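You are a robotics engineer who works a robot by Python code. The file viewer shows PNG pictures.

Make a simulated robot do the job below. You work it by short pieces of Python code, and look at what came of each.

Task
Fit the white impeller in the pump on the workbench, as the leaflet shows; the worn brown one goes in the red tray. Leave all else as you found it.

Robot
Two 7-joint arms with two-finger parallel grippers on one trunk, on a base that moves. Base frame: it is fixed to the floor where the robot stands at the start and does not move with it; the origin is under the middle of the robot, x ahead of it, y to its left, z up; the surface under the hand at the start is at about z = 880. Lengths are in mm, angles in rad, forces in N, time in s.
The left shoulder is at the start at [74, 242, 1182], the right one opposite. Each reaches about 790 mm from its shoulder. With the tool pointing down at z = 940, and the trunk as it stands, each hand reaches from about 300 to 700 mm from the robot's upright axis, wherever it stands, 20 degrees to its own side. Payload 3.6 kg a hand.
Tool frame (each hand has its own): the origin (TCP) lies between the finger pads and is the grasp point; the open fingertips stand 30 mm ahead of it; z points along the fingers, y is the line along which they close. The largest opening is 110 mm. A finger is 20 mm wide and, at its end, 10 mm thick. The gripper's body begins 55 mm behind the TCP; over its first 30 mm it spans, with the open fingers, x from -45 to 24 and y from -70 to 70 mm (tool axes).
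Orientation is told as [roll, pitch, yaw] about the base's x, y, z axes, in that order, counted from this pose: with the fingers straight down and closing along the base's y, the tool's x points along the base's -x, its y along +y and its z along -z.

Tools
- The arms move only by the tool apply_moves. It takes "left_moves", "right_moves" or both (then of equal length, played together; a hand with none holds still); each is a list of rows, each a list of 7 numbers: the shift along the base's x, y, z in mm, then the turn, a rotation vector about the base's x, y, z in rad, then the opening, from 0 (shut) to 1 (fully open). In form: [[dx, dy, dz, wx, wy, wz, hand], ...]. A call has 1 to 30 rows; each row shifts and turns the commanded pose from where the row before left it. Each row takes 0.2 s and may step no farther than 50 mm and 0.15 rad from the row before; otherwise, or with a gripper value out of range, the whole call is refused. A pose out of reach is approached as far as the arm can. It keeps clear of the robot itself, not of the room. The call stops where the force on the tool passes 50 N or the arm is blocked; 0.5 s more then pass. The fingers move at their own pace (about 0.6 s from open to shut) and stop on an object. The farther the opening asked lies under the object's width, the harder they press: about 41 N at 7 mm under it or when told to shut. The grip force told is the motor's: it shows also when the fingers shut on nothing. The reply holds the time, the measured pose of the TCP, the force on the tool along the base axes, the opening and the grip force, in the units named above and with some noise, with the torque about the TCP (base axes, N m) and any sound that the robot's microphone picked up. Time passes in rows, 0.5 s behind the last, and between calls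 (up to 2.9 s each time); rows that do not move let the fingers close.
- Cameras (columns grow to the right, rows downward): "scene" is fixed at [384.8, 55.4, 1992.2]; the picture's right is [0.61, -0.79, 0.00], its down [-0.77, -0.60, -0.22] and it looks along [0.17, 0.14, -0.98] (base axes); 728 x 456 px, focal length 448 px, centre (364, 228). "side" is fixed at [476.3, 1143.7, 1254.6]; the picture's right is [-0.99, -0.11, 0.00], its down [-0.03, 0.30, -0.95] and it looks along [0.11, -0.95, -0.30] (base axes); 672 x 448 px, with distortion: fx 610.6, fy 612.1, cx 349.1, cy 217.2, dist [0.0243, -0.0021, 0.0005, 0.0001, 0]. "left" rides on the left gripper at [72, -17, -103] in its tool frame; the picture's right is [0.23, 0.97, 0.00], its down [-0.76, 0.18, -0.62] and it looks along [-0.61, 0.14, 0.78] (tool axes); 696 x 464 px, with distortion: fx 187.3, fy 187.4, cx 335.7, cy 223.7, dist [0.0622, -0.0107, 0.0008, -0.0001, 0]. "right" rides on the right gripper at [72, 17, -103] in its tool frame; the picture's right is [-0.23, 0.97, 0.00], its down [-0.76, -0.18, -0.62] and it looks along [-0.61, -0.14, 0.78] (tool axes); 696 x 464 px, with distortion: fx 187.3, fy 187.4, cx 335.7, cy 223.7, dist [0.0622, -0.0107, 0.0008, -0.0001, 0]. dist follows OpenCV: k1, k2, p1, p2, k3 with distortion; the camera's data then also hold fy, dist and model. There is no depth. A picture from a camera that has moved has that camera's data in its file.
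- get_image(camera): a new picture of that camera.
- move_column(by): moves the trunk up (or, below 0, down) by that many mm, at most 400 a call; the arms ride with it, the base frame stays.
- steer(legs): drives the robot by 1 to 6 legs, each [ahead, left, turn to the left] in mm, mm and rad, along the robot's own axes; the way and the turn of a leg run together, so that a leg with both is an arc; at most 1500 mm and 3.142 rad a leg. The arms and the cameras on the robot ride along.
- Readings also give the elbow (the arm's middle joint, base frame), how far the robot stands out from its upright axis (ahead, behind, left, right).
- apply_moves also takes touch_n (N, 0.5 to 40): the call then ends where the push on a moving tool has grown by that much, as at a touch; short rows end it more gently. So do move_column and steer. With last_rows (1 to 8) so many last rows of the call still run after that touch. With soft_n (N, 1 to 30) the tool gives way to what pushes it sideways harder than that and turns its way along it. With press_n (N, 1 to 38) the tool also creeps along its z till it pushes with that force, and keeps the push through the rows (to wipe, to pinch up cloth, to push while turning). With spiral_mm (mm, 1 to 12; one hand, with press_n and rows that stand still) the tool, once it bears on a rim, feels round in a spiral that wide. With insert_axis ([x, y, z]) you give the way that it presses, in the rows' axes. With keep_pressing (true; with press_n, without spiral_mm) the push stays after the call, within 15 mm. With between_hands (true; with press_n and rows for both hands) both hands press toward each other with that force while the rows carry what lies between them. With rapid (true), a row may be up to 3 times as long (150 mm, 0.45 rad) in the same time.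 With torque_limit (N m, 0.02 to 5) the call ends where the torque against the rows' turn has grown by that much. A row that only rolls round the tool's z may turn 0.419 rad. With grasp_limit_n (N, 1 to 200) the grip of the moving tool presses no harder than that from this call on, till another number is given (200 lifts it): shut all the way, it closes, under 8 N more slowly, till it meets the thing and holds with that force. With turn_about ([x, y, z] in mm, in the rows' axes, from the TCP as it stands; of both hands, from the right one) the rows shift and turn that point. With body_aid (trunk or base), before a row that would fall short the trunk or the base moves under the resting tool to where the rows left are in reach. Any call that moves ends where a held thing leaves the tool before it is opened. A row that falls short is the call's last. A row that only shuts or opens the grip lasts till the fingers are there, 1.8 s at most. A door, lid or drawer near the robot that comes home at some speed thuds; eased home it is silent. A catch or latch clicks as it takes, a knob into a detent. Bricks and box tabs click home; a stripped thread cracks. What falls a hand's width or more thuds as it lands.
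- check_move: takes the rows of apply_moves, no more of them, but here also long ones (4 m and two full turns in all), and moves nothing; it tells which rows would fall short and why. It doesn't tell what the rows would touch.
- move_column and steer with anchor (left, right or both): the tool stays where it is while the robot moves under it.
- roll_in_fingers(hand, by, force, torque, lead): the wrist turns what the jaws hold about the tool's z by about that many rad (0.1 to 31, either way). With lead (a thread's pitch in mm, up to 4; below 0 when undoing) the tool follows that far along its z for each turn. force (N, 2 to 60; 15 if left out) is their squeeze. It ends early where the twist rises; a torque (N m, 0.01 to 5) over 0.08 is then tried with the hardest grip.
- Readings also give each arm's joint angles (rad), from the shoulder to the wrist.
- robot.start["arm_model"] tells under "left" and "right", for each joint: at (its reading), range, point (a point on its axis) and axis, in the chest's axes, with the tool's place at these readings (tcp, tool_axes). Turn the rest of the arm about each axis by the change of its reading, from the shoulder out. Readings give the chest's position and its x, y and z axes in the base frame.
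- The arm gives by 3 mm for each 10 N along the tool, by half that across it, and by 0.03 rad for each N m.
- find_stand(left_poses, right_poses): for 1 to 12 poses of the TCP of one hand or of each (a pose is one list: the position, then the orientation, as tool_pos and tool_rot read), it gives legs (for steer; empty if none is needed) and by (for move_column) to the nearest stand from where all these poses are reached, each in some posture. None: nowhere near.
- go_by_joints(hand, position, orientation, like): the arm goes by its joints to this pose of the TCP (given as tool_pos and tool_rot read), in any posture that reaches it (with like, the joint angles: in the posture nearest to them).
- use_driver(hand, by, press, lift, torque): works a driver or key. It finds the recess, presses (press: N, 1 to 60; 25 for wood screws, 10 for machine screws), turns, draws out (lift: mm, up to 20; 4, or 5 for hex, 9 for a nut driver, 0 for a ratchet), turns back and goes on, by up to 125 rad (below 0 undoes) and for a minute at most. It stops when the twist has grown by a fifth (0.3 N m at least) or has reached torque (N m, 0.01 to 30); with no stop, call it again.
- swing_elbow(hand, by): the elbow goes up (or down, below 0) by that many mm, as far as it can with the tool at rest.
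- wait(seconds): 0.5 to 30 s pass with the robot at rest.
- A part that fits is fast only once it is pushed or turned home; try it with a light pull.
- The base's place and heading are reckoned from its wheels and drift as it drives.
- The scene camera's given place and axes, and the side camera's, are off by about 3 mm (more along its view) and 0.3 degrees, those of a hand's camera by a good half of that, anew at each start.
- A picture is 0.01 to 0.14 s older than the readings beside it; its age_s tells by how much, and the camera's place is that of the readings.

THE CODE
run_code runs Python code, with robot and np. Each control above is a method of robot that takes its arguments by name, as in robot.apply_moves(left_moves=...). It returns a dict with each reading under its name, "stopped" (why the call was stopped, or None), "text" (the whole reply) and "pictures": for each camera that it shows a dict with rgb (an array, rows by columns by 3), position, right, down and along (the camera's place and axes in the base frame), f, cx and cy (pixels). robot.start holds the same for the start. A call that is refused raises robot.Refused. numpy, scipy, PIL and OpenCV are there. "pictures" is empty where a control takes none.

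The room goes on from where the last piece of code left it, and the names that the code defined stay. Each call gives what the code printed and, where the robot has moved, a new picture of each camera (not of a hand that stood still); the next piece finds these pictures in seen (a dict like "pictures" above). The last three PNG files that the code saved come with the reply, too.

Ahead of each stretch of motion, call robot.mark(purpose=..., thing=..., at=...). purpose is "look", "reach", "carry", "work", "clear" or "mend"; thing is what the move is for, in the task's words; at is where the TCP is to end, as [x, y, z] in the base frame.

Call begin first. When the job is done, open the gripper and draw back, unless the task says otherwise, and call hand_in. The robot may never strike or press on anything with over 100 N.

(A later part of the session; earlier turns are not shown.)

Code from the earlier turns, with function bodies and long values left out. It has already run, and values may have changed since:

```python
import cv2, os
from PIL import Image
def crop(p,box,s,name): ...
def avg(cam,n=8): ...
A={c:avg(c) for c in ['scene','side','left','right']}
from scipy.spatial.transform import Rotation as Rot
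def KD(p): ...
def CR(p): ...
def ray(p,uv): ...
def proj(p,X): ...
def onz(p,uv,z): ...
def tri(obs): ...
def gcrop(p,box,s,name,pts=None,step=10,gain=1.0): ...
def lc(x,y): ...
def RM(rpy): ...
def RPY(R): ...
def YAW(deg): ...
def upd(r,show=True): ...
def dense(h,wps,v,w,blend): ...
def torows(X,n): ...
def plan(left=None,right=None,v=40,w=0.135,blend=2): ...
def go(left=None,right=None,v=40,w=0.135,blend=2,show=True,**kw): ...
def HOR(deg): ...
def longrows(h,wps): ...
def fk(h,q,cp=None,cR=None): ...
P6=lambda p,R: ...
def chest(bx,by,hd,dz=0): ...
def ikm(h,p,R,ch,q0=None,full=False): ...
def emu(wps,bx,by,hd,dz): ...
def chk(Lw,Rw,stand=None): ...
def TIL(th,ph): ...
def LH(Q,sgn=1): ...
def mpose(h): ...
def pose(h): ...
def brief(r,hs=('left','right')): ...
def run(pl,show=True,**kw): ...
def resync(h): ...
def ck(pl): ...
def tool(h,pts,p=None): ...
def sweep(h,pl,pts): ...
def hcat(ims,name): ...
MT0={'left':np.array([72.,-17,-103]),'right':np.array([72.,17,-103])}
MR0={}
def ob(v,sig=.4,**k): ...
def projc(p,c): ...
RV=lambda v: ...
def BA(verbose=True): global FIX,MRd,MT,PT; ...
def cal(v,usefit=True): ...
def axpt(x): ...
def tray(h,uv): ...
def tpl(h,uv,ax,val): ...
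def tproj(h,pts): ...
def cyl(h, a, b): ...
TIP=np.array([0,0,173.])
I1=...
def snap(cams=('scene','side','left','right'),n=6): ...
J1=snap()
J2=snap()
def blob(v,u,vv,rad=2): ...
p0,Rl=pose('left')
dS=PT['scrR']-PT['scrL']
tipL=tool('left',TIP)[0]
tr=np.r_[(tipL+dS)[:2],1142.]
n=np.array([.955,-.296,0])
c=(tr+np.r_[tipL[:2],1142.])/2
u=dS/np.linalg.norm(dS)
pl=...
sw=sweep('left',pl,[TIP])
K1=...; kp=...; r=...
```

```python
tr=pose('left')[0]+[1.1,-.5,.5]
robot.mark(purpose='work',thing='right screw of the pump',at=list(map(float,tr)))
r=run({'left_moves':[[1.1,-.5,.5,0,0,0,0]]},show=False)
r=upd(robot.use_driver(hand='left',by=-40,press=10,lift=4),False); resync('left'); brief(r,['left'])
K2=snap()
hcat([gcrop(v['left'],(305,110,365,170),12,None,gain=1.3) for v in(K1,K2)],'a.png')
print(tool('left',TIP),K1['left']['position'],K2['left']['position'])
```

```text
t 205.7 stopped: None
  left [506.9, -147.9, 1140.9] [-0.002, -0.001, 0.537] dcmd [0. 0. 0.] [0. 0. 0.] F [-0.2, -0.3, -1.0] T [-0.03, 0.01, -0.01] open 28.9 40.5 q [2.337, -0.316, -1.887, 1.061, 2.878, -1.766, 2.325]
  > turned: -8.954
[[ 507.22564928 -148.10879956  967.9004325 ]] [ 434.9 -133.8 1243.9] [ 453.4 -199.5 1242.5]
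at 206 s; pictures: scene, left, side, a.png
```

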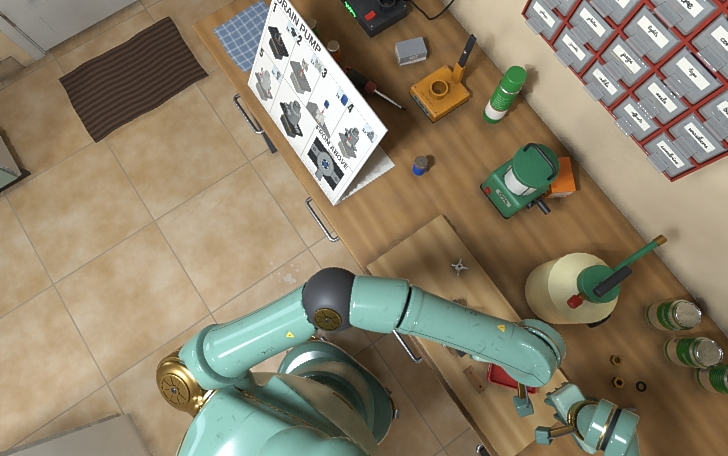

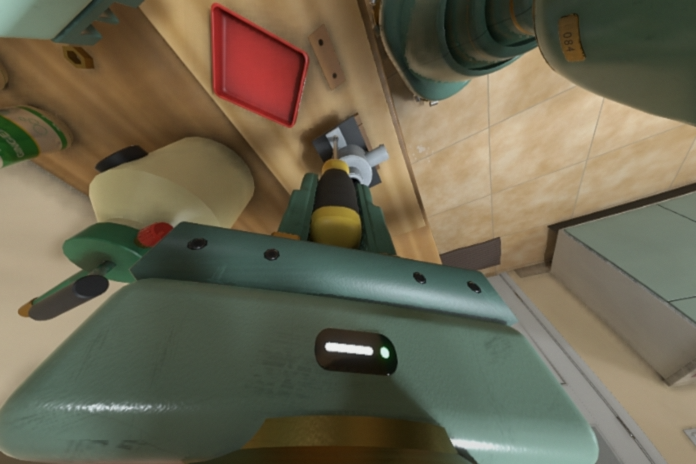

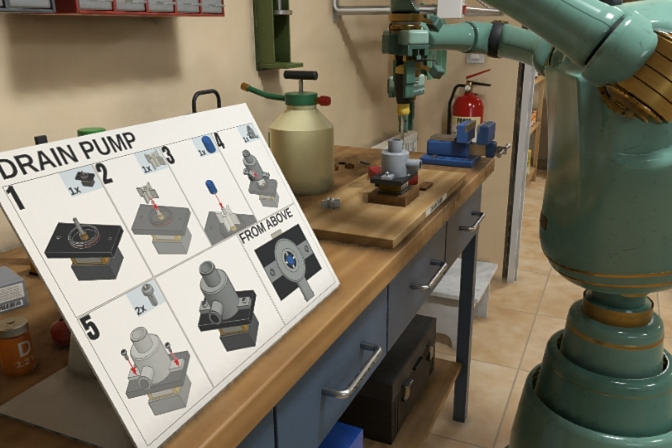

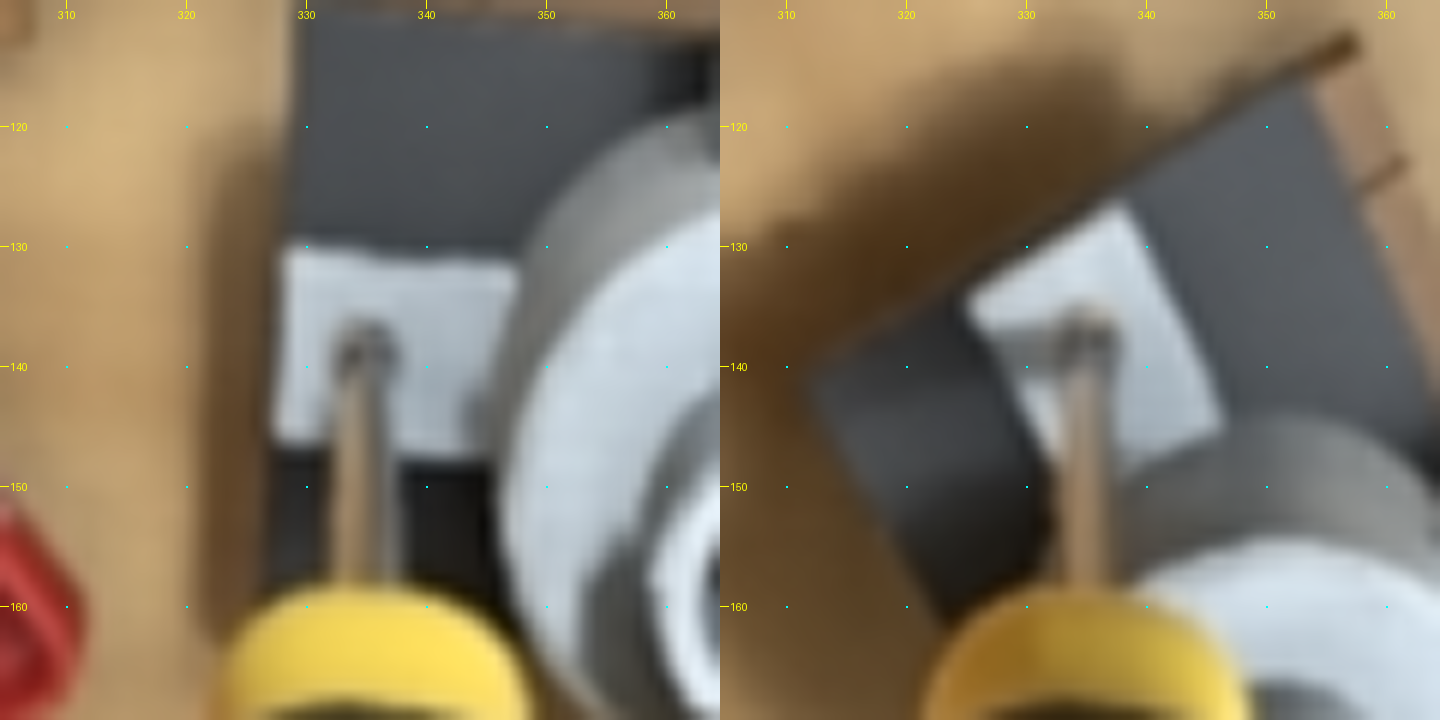

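```python
def vcam(h,p,R):
    q=dict(A[h]);M=R@MRd[h];q.update(position=np.array(p)+R@MT[h],right=M[:,0],down=M[:,1],along=M[:,2]);return q
RW=([455,-335,1010],YAW(-18))
print(proj(vcam('right',*RW),[PT['scrR'],PT['pFR'],PT['holeL']]))
pl=plan(right=[(*RW,.2)],left=[(pose('left')[0]+[0,0,3],None,0)],v=25)
if ck(pl):
    robot.mark(purpose='look',thing='right screw of the pump',at=RW[0])
    r=run(pl); K3=snap()
    gcrop(cal(K3['right']),(520,20,696,140),8,'a.png',pts=np.r_[kp,tool('left',TIP)],gain=1.5)
```

```text
[[623.75018064 108.14188111]
 [621.76900568  46.07070228]
 [479.73172353  78.87508328]]
5 every row is in reach
t 207.2 stopped: None
  left [508.0, -148.9, 1143.2] [0.0, -0.001, 0.537] dcmd [ 1.1 -1.  -0.7] [0.002 0.001 0.   ] F [-0.3, 0.5, -1.3] T [-0.01, 0.01, -0.03] open 28.9 41.3 q [2.203, -0.288, -1.676, 1.052, 2.721, -1.946, 2.496]
  right [454.3, -337.2, 1012.1] [0.003, 0.001, -0.315] dcmd [-0.7 -2.2  2.1] [ 0.003  0.    -0.001] F [-0.6, -0.3, -0.7] T [-0.02, 0.04, 0.01] open 22.3 0.0 q [2.014, 1.344, -1.813, 2.232, -2.103, 1.902, -2.56]
  > left joints allow a turn about the tool's z of: [6.109, -0.524]
  > right joints allow a turn about the tool's z of: [5.585, -0.349]
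at 207 s; pictures: scene, right, left, side, a.png
```

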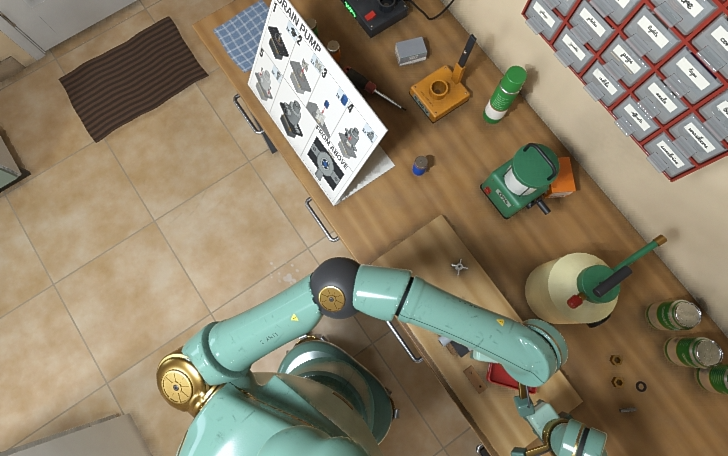

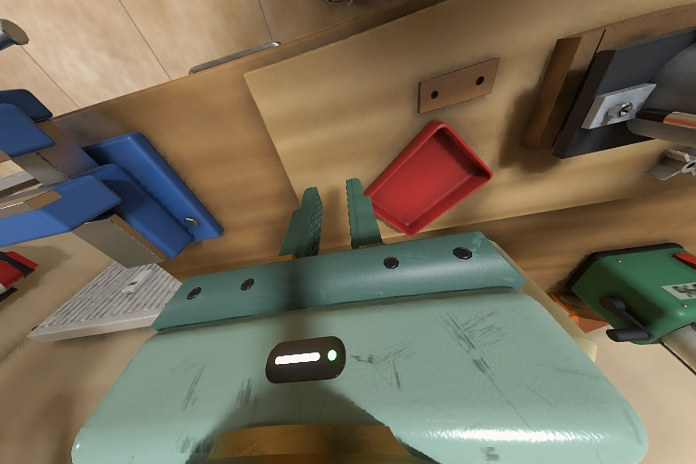

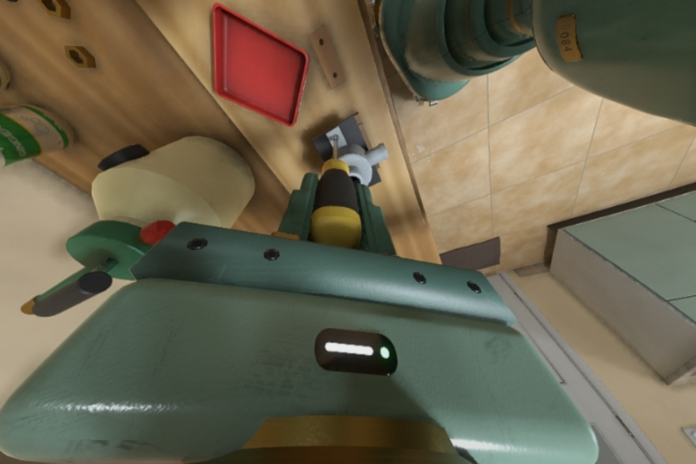

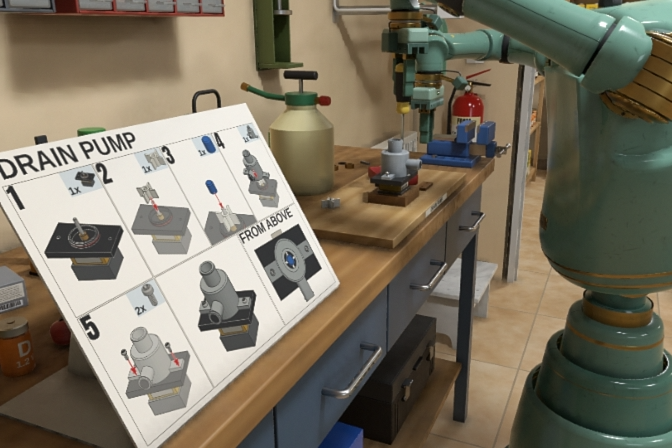

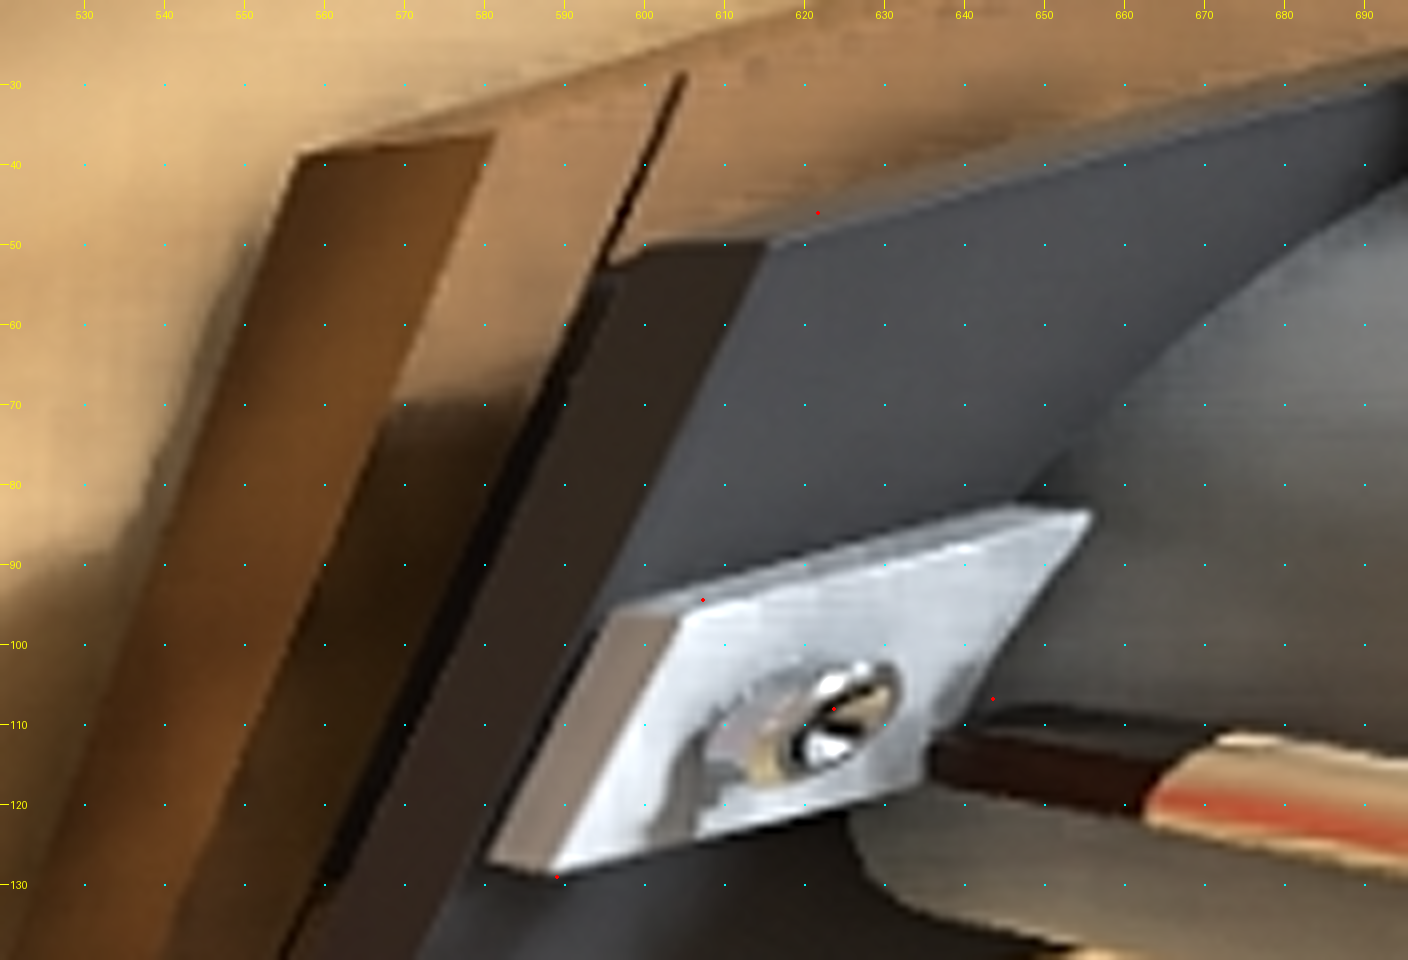

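```python
gcrop(cal(K3['right']),(400,45,600,170),7,'a.png',pts=kp,gain=1.5)
gcrop(K3['right'],(595,90,696,135),16,'b.png',gain=2.2,step=5)
hcat([gcrop(v['left'],(315,120,355,165),12,None,gain=1.3) for v in(I1,J2,K3)],'c.png')
```

```text
at 207 s; pictures: a.png, b.png, c.png
```

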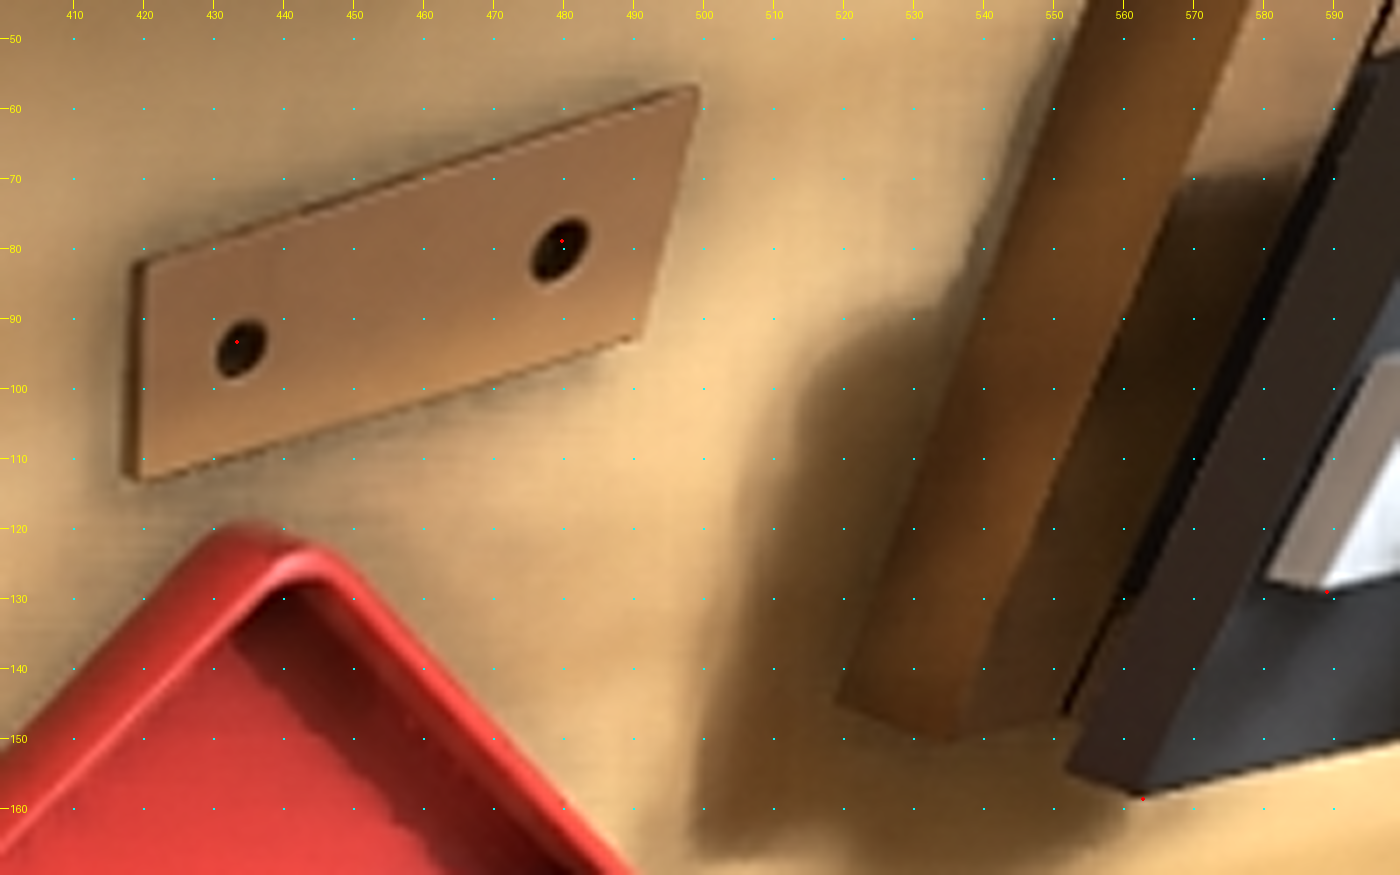

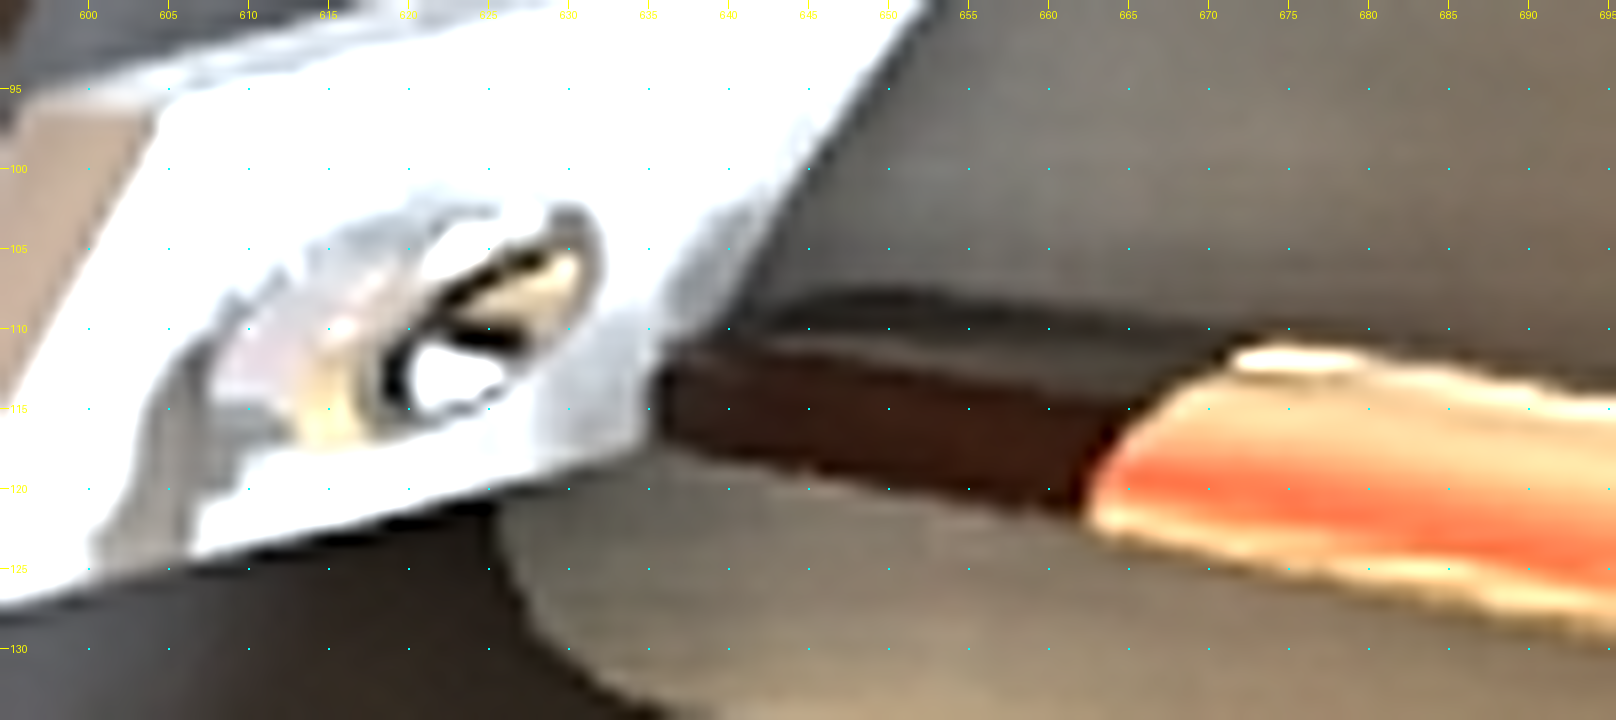

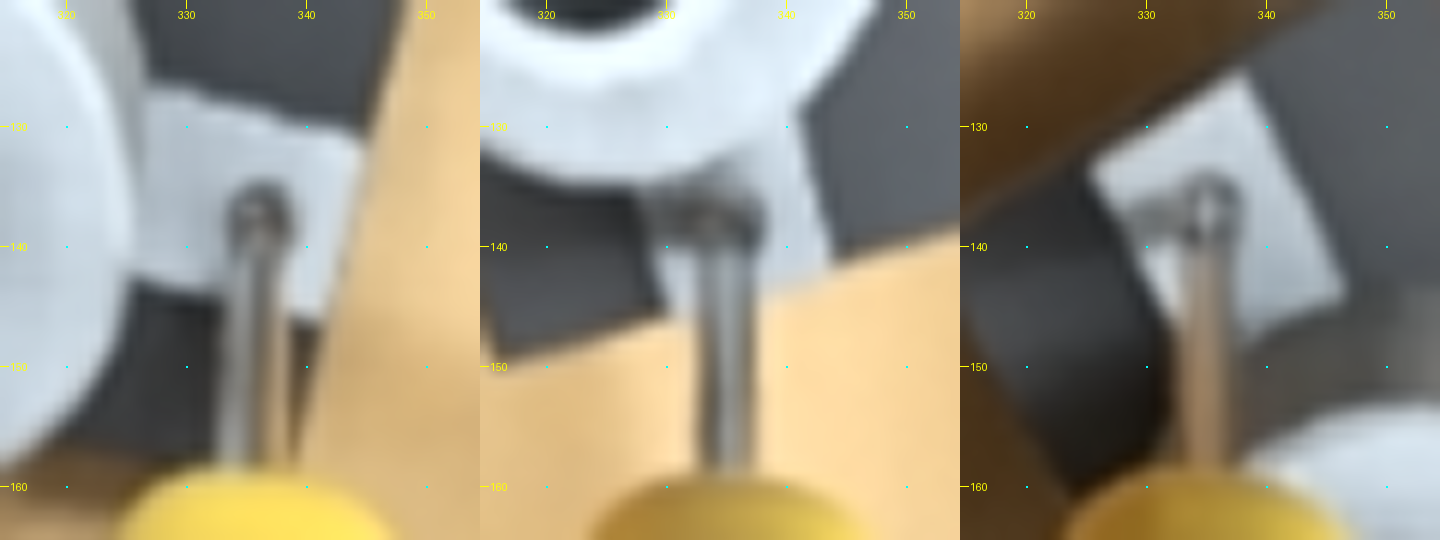

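```python
ob(K3['right'],sig=.5,pFR=(615.8,49.5),pBR=(562.3,158.5),eRF=(605,96.3),eRB=(588.3,128.9),holeL=(479.4,80.2),holeR=(433.9,94.3))
K1['left']['sp']=1.2
ob(K1['left'],scrR=(334.9,139.1),pFR=(329,108.5),pBL=(395.6,167.2),eLF=(404.3,137.3),eLB=(400.2,152.6),eRF=(328,130.2),eRB=(327,146.4))
BA(); print(MT)
TIP=np.array([0,-.9,173.5])
p0,Rl=pose('left'); t0_=p0+Rl@TIP-np.array([.9,-.3,0])
wps=[]
for k in(1,2,3):
    Q=Rot.from_euler('z',-60*k,degrees=True).as_matrix()@YAW(np.degrees(.537)); wps.append((t0_-Q@TIP,Q,0))
def roll(h,ang,about,n=None,g=0,shift=(0,0,0),step=.4):
    n=n or int(np.ceil(abs(ang)/step))+1
    wt=np.ones(n); 
    if n>2: wt[0]=wt[-1]=.5
    wt/=wt.sum(); p,R=pose(h); z=R[:,2]; rows=[]; off=R@np.array(about,float)
    for k in wt:
        o2=RV(z*ang*k)@off; rows.append([*map(float,off-o2+np.array(shift)*k),*map(float,z*ang*k),g]); off=o2
    return rows
robot.mark(purpose='work',thing='right screw of the pump',at=list(map(float,wps[-1][0])))
rows=roll('left',np.pi,[0,0,0]); rows.append([*map(float,wps[-1][0]-p0),0,0,0,0])
r=run({'left_moves':rows}); K4=snap(('left','right'))
hcat([gcrop(K4['right'],(595,90,696,135),12,None,gain=2.2,step=5),gcrop(K4['left'],(315,120,355,165),12,None,gain=1.3)],'a.png')
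```

```text
scene [ 0.7 -0.4 -2.5  2.  -3.2 -3. ]
side [-0.3 -1.1 -1.3  6.7 -2.8  0.7]
left [-2.2  1.5  1.3  1.1 -3.4 -0.6]
right [-0.2  2.1  2.9 -1.  -4.2  2.9]
 view right [ 0.8 -0.1  0.5  1.  -0.4  1.8]
 view left [ 0.7  0.4 -0.1  1.  -0.5  0.9]
 view right [-0.2  0.   0.3  0.6 -1.   1.2]
 view left [ 0.4 -0.7  0.1  1.4  0.7 -0.4]
 view right [-0.6  0.8 -0.8  0.9 -2.  -1.2]
 view left [-1.  -1.4 -0.   3.2 -0.3 -1.2]
 view right [-0.6 -0.7  1.1  1.9 -0.8  1.5]
 view left [-0.1  0.1 -0.9  3.2  2.   1.2]
corner [513.1 147.  896.5]
eLB [548.2 -58.7 958. ]
eLF [528.7 -53.  956.8]
eRB [ 516.1 -161.9  959. ]
eRF [ 496.6 -156.1  958.5]
holeL [ 463.2 -195.8  905. ]
holeR [ 452.6 -229.9  904.9]
imp [647.4 -32.5 915.3]
nFLb [498.2 -48.7 898.5]
pBL [571.1 -64.3 952.3]
pBR [ 537.9 -169.6  953. ]
pFL [506.6 -44.5 951.8]
pFR [ 473.8 -149.9  952.2]
scrL [535.1 -65.3 961.6]
scrR [ 508.8 -149.4  962.4]
tip [512.5 108.3 904. ]
top [ 522.3 -107.  1024.6]
scene rms 0.33 []
side rms 0.4 []
right rms 0.38 []
left rms 0.33 []
right rms 0.31 []
left rms 0.71 [('pFL', 1.8), ('eLF', 0.8)]
right rms 0.36 []
left rms 0.33 []
right rms 0.36 []
left rms 0.36 []
{'left': array([  69.77074912,  -15.50400328, -101.73431362]), 'right': array([  71.7858473 ,   19.06184636, -100.13545248])}
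t 209.7 stopped: None
  left [510.2, -151.3, 1142.2] [0.003, 0.007, -2.601] dcmd [ 3.  -1.9 -1.7] [ 0.002 -0.006  0.004] F [-0.2, -1.0, -0.2] T [0.0, -0.01, 0.01] open 28.9 40.8 q [1.929, -0.321, -1.272, 1.044, 2.515, -2.377, -0.305]
  right [453.5, -336.2, 1011.5] [0.001, 0.001, -0.315] dcmd [-1.5 -1.2  1.5] [ 0.001  0.001 -0.001] F [-1.3, 0.3, 0.4] T [0.03, -0.02, 0.0] open 22.3 0.1 q [2.014, 1.344, -1.813, 2.234, -2.103, 1.902, -2.559]
  > left joints allow a turn about the tool's z of: [2.967, -3.665]
at 210 s; pictures: scene, left, side, a.png
```

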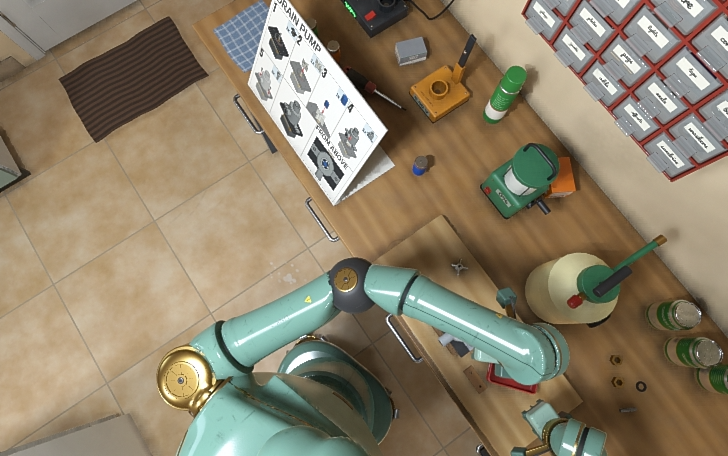

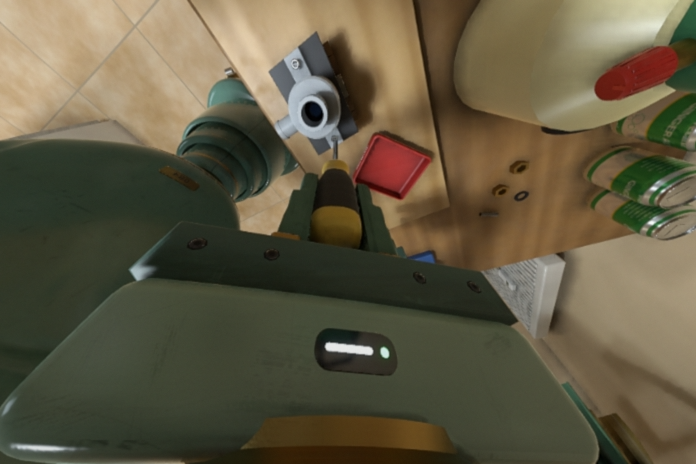

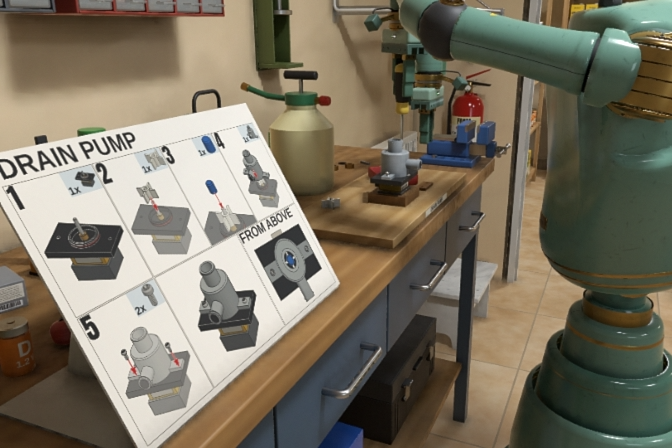

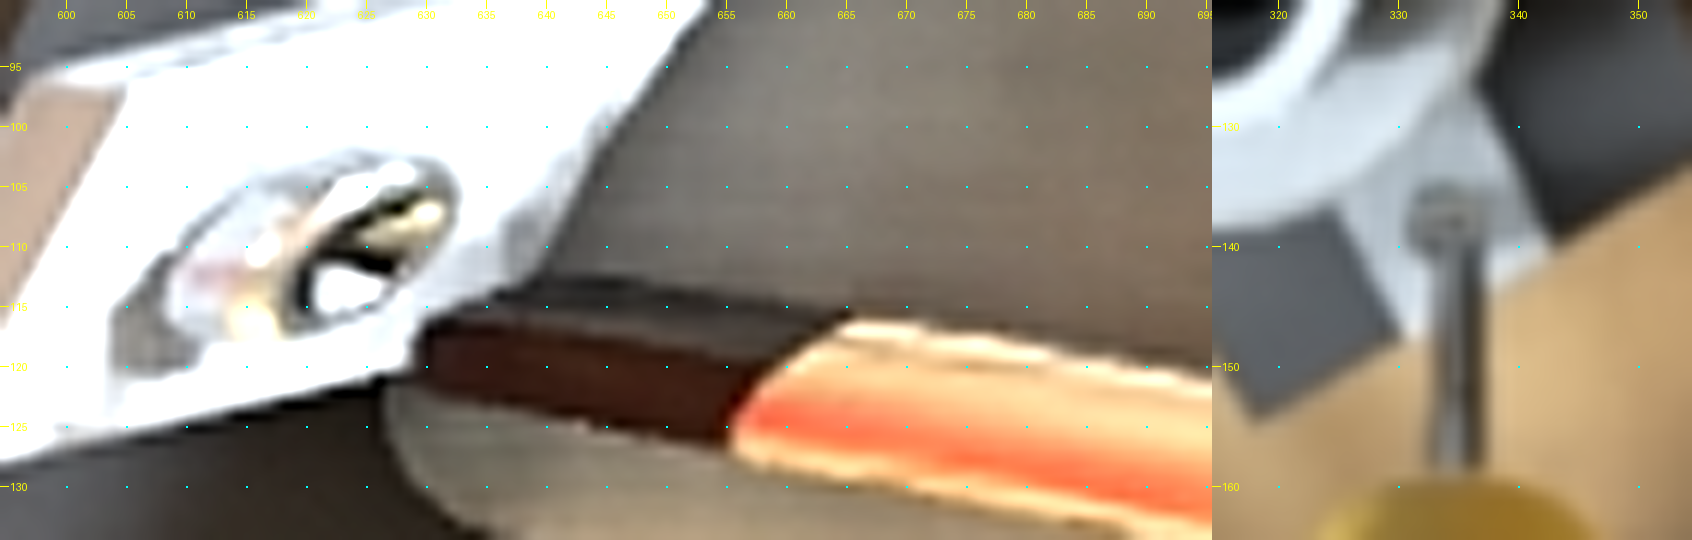

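```python
def reloff(X,items):
    Jm=[];b=[]
    for v,duv in items:
        v=cal(v);u0=proj(v,X)[0]; Jm.append((proj(v,X+np.eye(3))-u0).T); b+=list(duv)
    Jm=np.vstack(Jm); d=np.linalg.lstsq(Jm,b,rcond=None)[0]; return d.round(2),(Jm@d-b).round(1)
print(reloff(PT['scrR'],[(K4['right'],(6.3,7.7)),(K4['left'],(.7,1.4))]))
print(reloff(PT['scrR'],[(K3['right'],(13.5,3.5)),(K3['left'],(-.1,2.2))]))
v=cal(K3['right']); print((proj(v,PT['scrR']+np.eye(3))-proj(v,PT['scrR'])).T)
for v in(K3,K4):
    M=CR(v['left']).T@MR0['left'].T; p=v['left']['position']-M@MT0['left']; print(p,RPY(M),p+M@TIP)
print(mpose('left')[0]+mpose('left')[1]@TIP)
```

```text
(array([ 2.19, -2.2 ,  6.64]), array([ 0.1, -0.5,  1.5, -0.1]))
(array([1.13, 0.28, 7.49]), array([ 0. , -0.1, -0.4,  0.1]))
[[-0.4008369   2.13127595  1.78497318]
 [ 1.50518689 -0.95048377  0.256941  ]]
[ 507.38093197 -148.12446199 1144.62492019] [ 0.00068111 -0.00295649  0.54113035] [ 508.22332095 -148.5303626   971.1251057 ]
[ 509.65534696 -149.92078972 1142.3678128 ] [ 0.00589482  0.00605664 -2.60116068] [ 510.619585   -149.48539482  968.86870423]
[ 511.04601416 -150.34958083  968.70233153]
at 210 s; pictures: none, as the robot has not moved
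```

```python
resync('left')
r=run({'left_moves':[[-2.3,1.5,0,0,0,0,0]]})
K5=snap(('left','right'),3)
r=upd(robot.use_driver(hand='left',by=-30,press=10,lift=4),False); resync('left'); brief(r,['left'])
K6=snap(('left','right'))
def vcat(ims,name):
    W=max(i.width for i in ims);Hh=sum(i.height for i in ims);o=Image.new('RGB',(W,Hh));y=0
    for i in ims:o.paste(i,(0,y));y+=i.height
    o.save(name)
vcat([gcrop(v['right'],(585,90,696,135),12,None,gain=1.6,step=5) for v in(K5,K6)],'a.png')
```

```text
t 210.2 stopped: None
  left [506.2, -148.7, 1143.5] [0.005, 0.005, -2.601] dcmd [-1.7  1.1  1.3] [-0.003  0.001 -0.   ] F [-0.1, -1.1, -1.5] T [0.03, -0.03, 0.02] open 28.9 41.3 q [1.934, -0.314, -1.276, 1.059, 2.524, -2.375, -0.297]
  right [453.5, -336.2, 1011.9] [0.003, 0.001, -0.315] dcmd [-1.5 -1.2  1.9] [ 0.003  0.    -0.001] F [0.0, 0.0, 0.1] T [0.02, 0.03, 0.0] open 22.3 0.0 q [2.014, 1.344, -1.812, 2.234, -2.103, 1.902, -2.56]
  > left joints allow a turn about the tool's z of: [2.967, -3.665]
t 262.7 stopped: None
  left [509.4, -147.2, 1141.2] [-0.004, 0.002, 0.465] dcmd [0. 0. 0.] [0. 0. 0.] F [0.5, 0.5, -0.6] T [-0.04, 0.01, -0.01] open 28.9 40.6 q [2.334, -0.311, -1.873, 1.058, 2.876, -1.78, 2.26]
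  > turned: -6.685
at 263 s; pictures: scene, left, side, a.png
```

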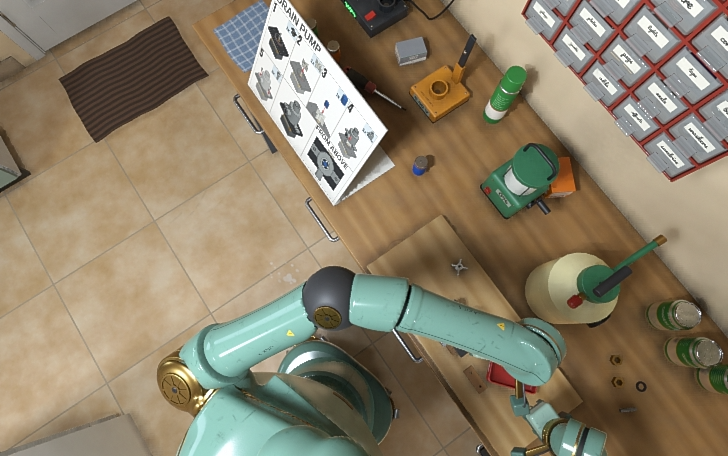

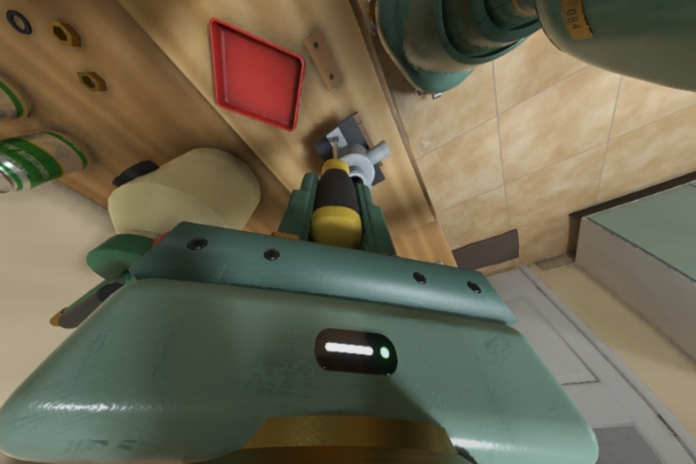

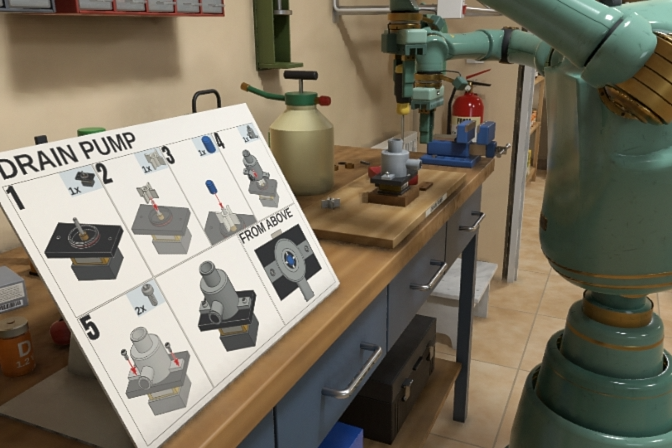

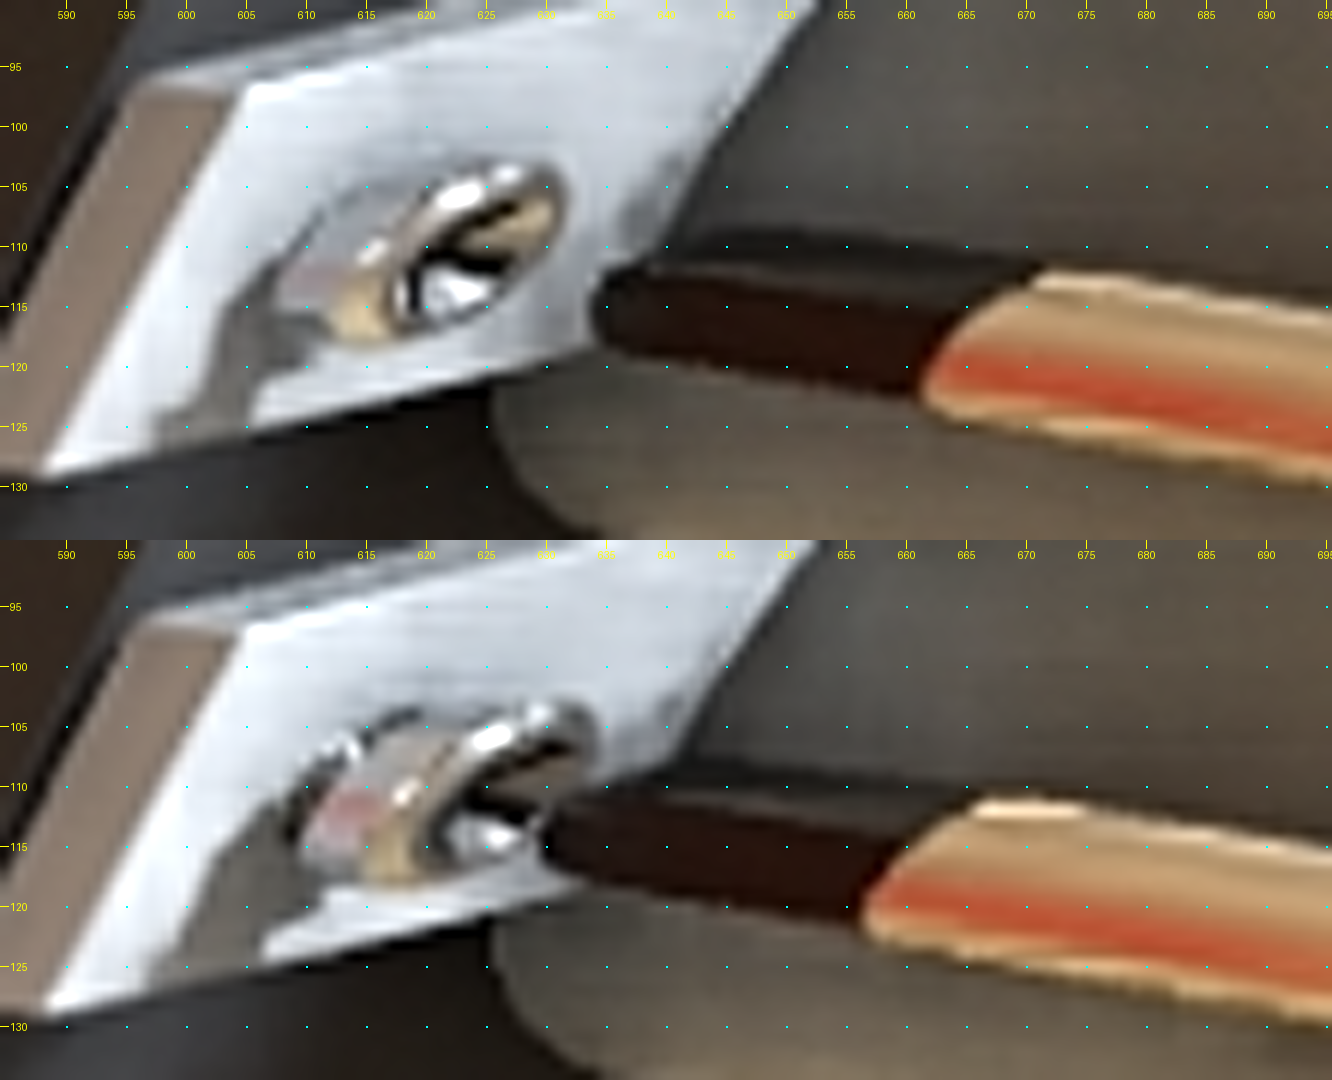

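```python
robot.mark(purpose='work',thing='right screw of the pump',at=list(map(float,pose('left')[0])))
rows=[[0,0,2,0,0,0,0]]+roll('left',np.pi,TIP,shift=(-.5,.2,0))
r=run({'left_moves':rows}); K7=snap(('left','right'))
hcat([gcrop(K7['right'],(595,90,696,135),12,None,gain=1.6,step=5),gcrop(K7['left'],(315,120,355,165),12,None,gain=1.3)],'a.png')
```

```text
t 265.8 stopped: None
  left [509.3, -150.1, 1143.6] [0.004, -0.002, -2.67] dcmd [-0.4 -1.5  0.4] [-0.    -0.     0.007] F [-0.7, 0.0, -0.9] T [0.0, -0.02, 0.04] open 28.9 40.9 q [1.913, -0.326, -1.246, 1.037, 2.512, -2.409, -0.356]
  right [453.4, -336.1, 1011.9] [0.001, 0.001, -0.315] dcmd [-1.6 -1.1  1.9] [ 0.001  0.001 -0.001] F [0.4, 0.3, -0.1] T [0.02, 0.01, 0.0] open 22.3 0.0 q [2.014, 1.344, -1.813, 2.234, -2.103, 1.901, -2.559]
  > left joints allow a turn about the tool's z of: [2.967, -3.84]
at 266 s; pictures: scene, left, side, a.png
```

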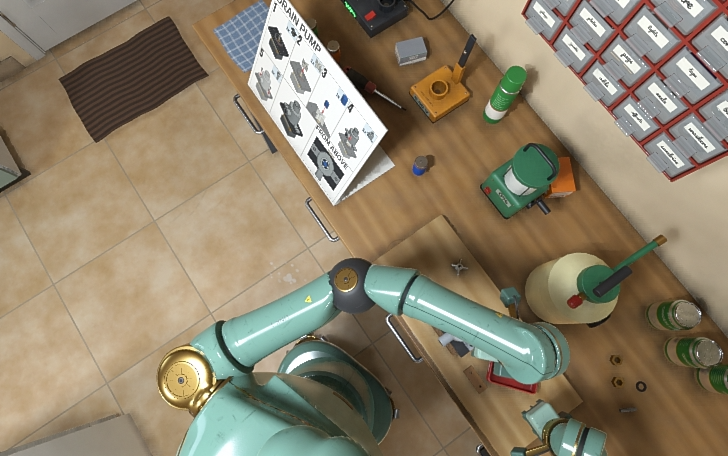

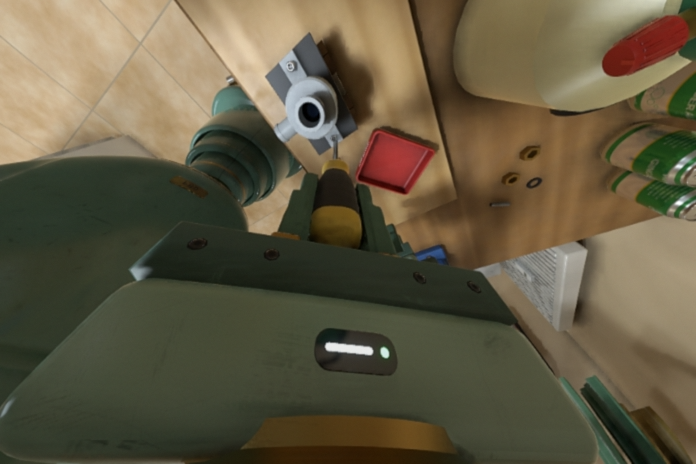

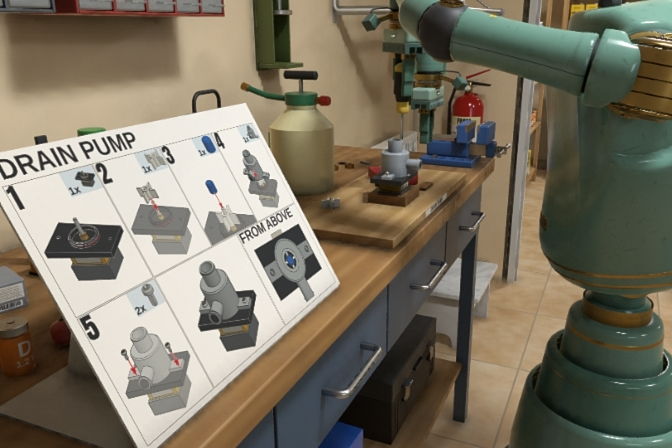

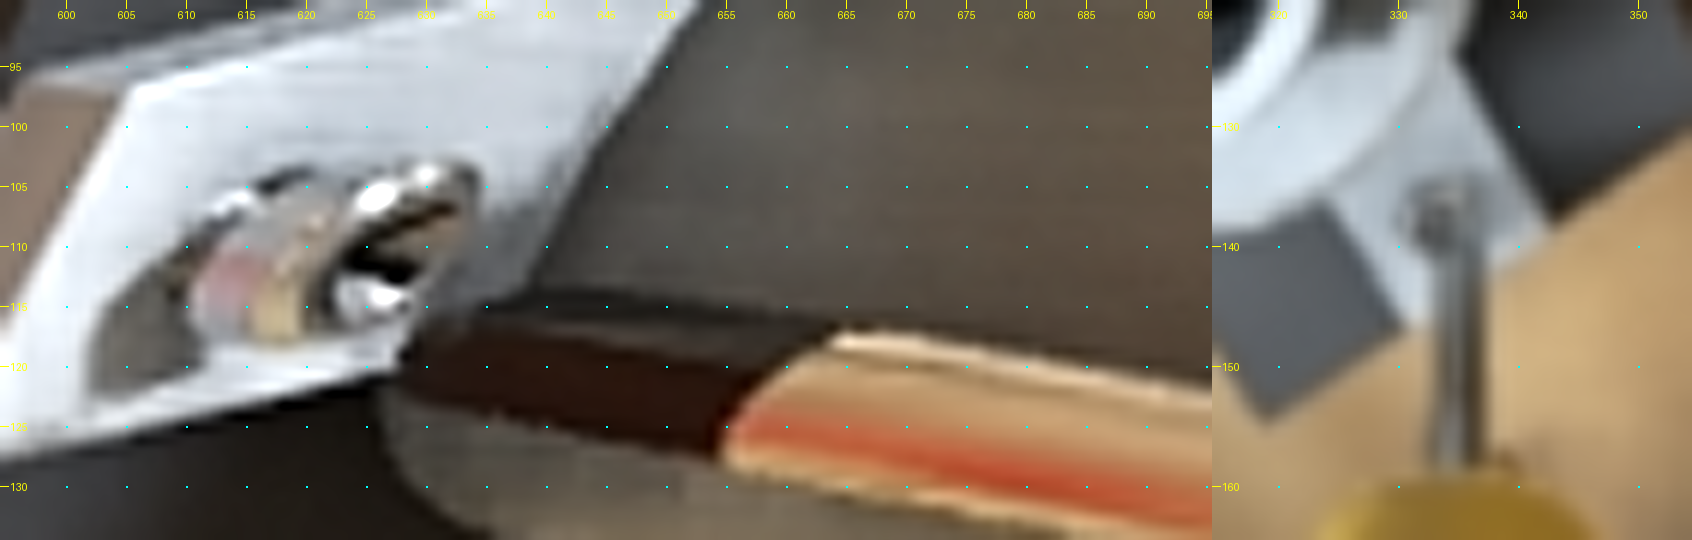

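```python
d,e=reloff(PT['scrR'],[(K7['right'],(2.7,7.6)),(K7['left'],(1.4,1.8))]); print(d,e)
TIP=np.array([.7,-.2,173.5])
r=run({'left_moves':[[-.9*d[0],-.9*d[1],-1.5,0,0,0,0]]},show=False); K8=snap(('right',),3)
r=run({'left_moves':[[0]*7]*5},press_n=6); K9=snap(('right',),3)
vcat([gcrop(v['right'],(585,90,696,135),12,None,gain=1.6,step=5) for v in(K8,K9)],'a.png')
```

```text
[ 1.79 -3.13  5.67] [ 0.1 -0.4  1.1 -0.2]
t 267.7 stopped: None
  left [506.9, -147.5, 1136.6] [0.012, -0.001, -2.67] dcmd [-1.2 -1.7 -5.1] [-0.007 -0.005  0.007] F [0.6, -1.0, 3.7] T [-0.14, -0.11, -0.01] open 28.9 41.3 q [1.89, -0.304, -1.251, 1.091, 2.489, -2.389, -0.344]
  right [453.3, -336.2, 1011.9] [0.001, 0.001, -0.315] dcmd [-1.7 -1.2  1.9] [ 0.001  0.001 -0.001] F [0.1, -0.3, 0.5] T [0.03, 0.03, 0.0] open 22.3 0.0 q [2.014, 1.344, -1.813, 2.234, -2.103, 1.901, -2.559]
  > left_mean force: [0.27, -0.77, 0.69]
  > right_mean force: [-0.01, 0.02, 0.25]
  > left joints allow a turn about the tool's z of: [2.967, -3.84]
at 268 s; pictures: scene, left, side, a.png
```

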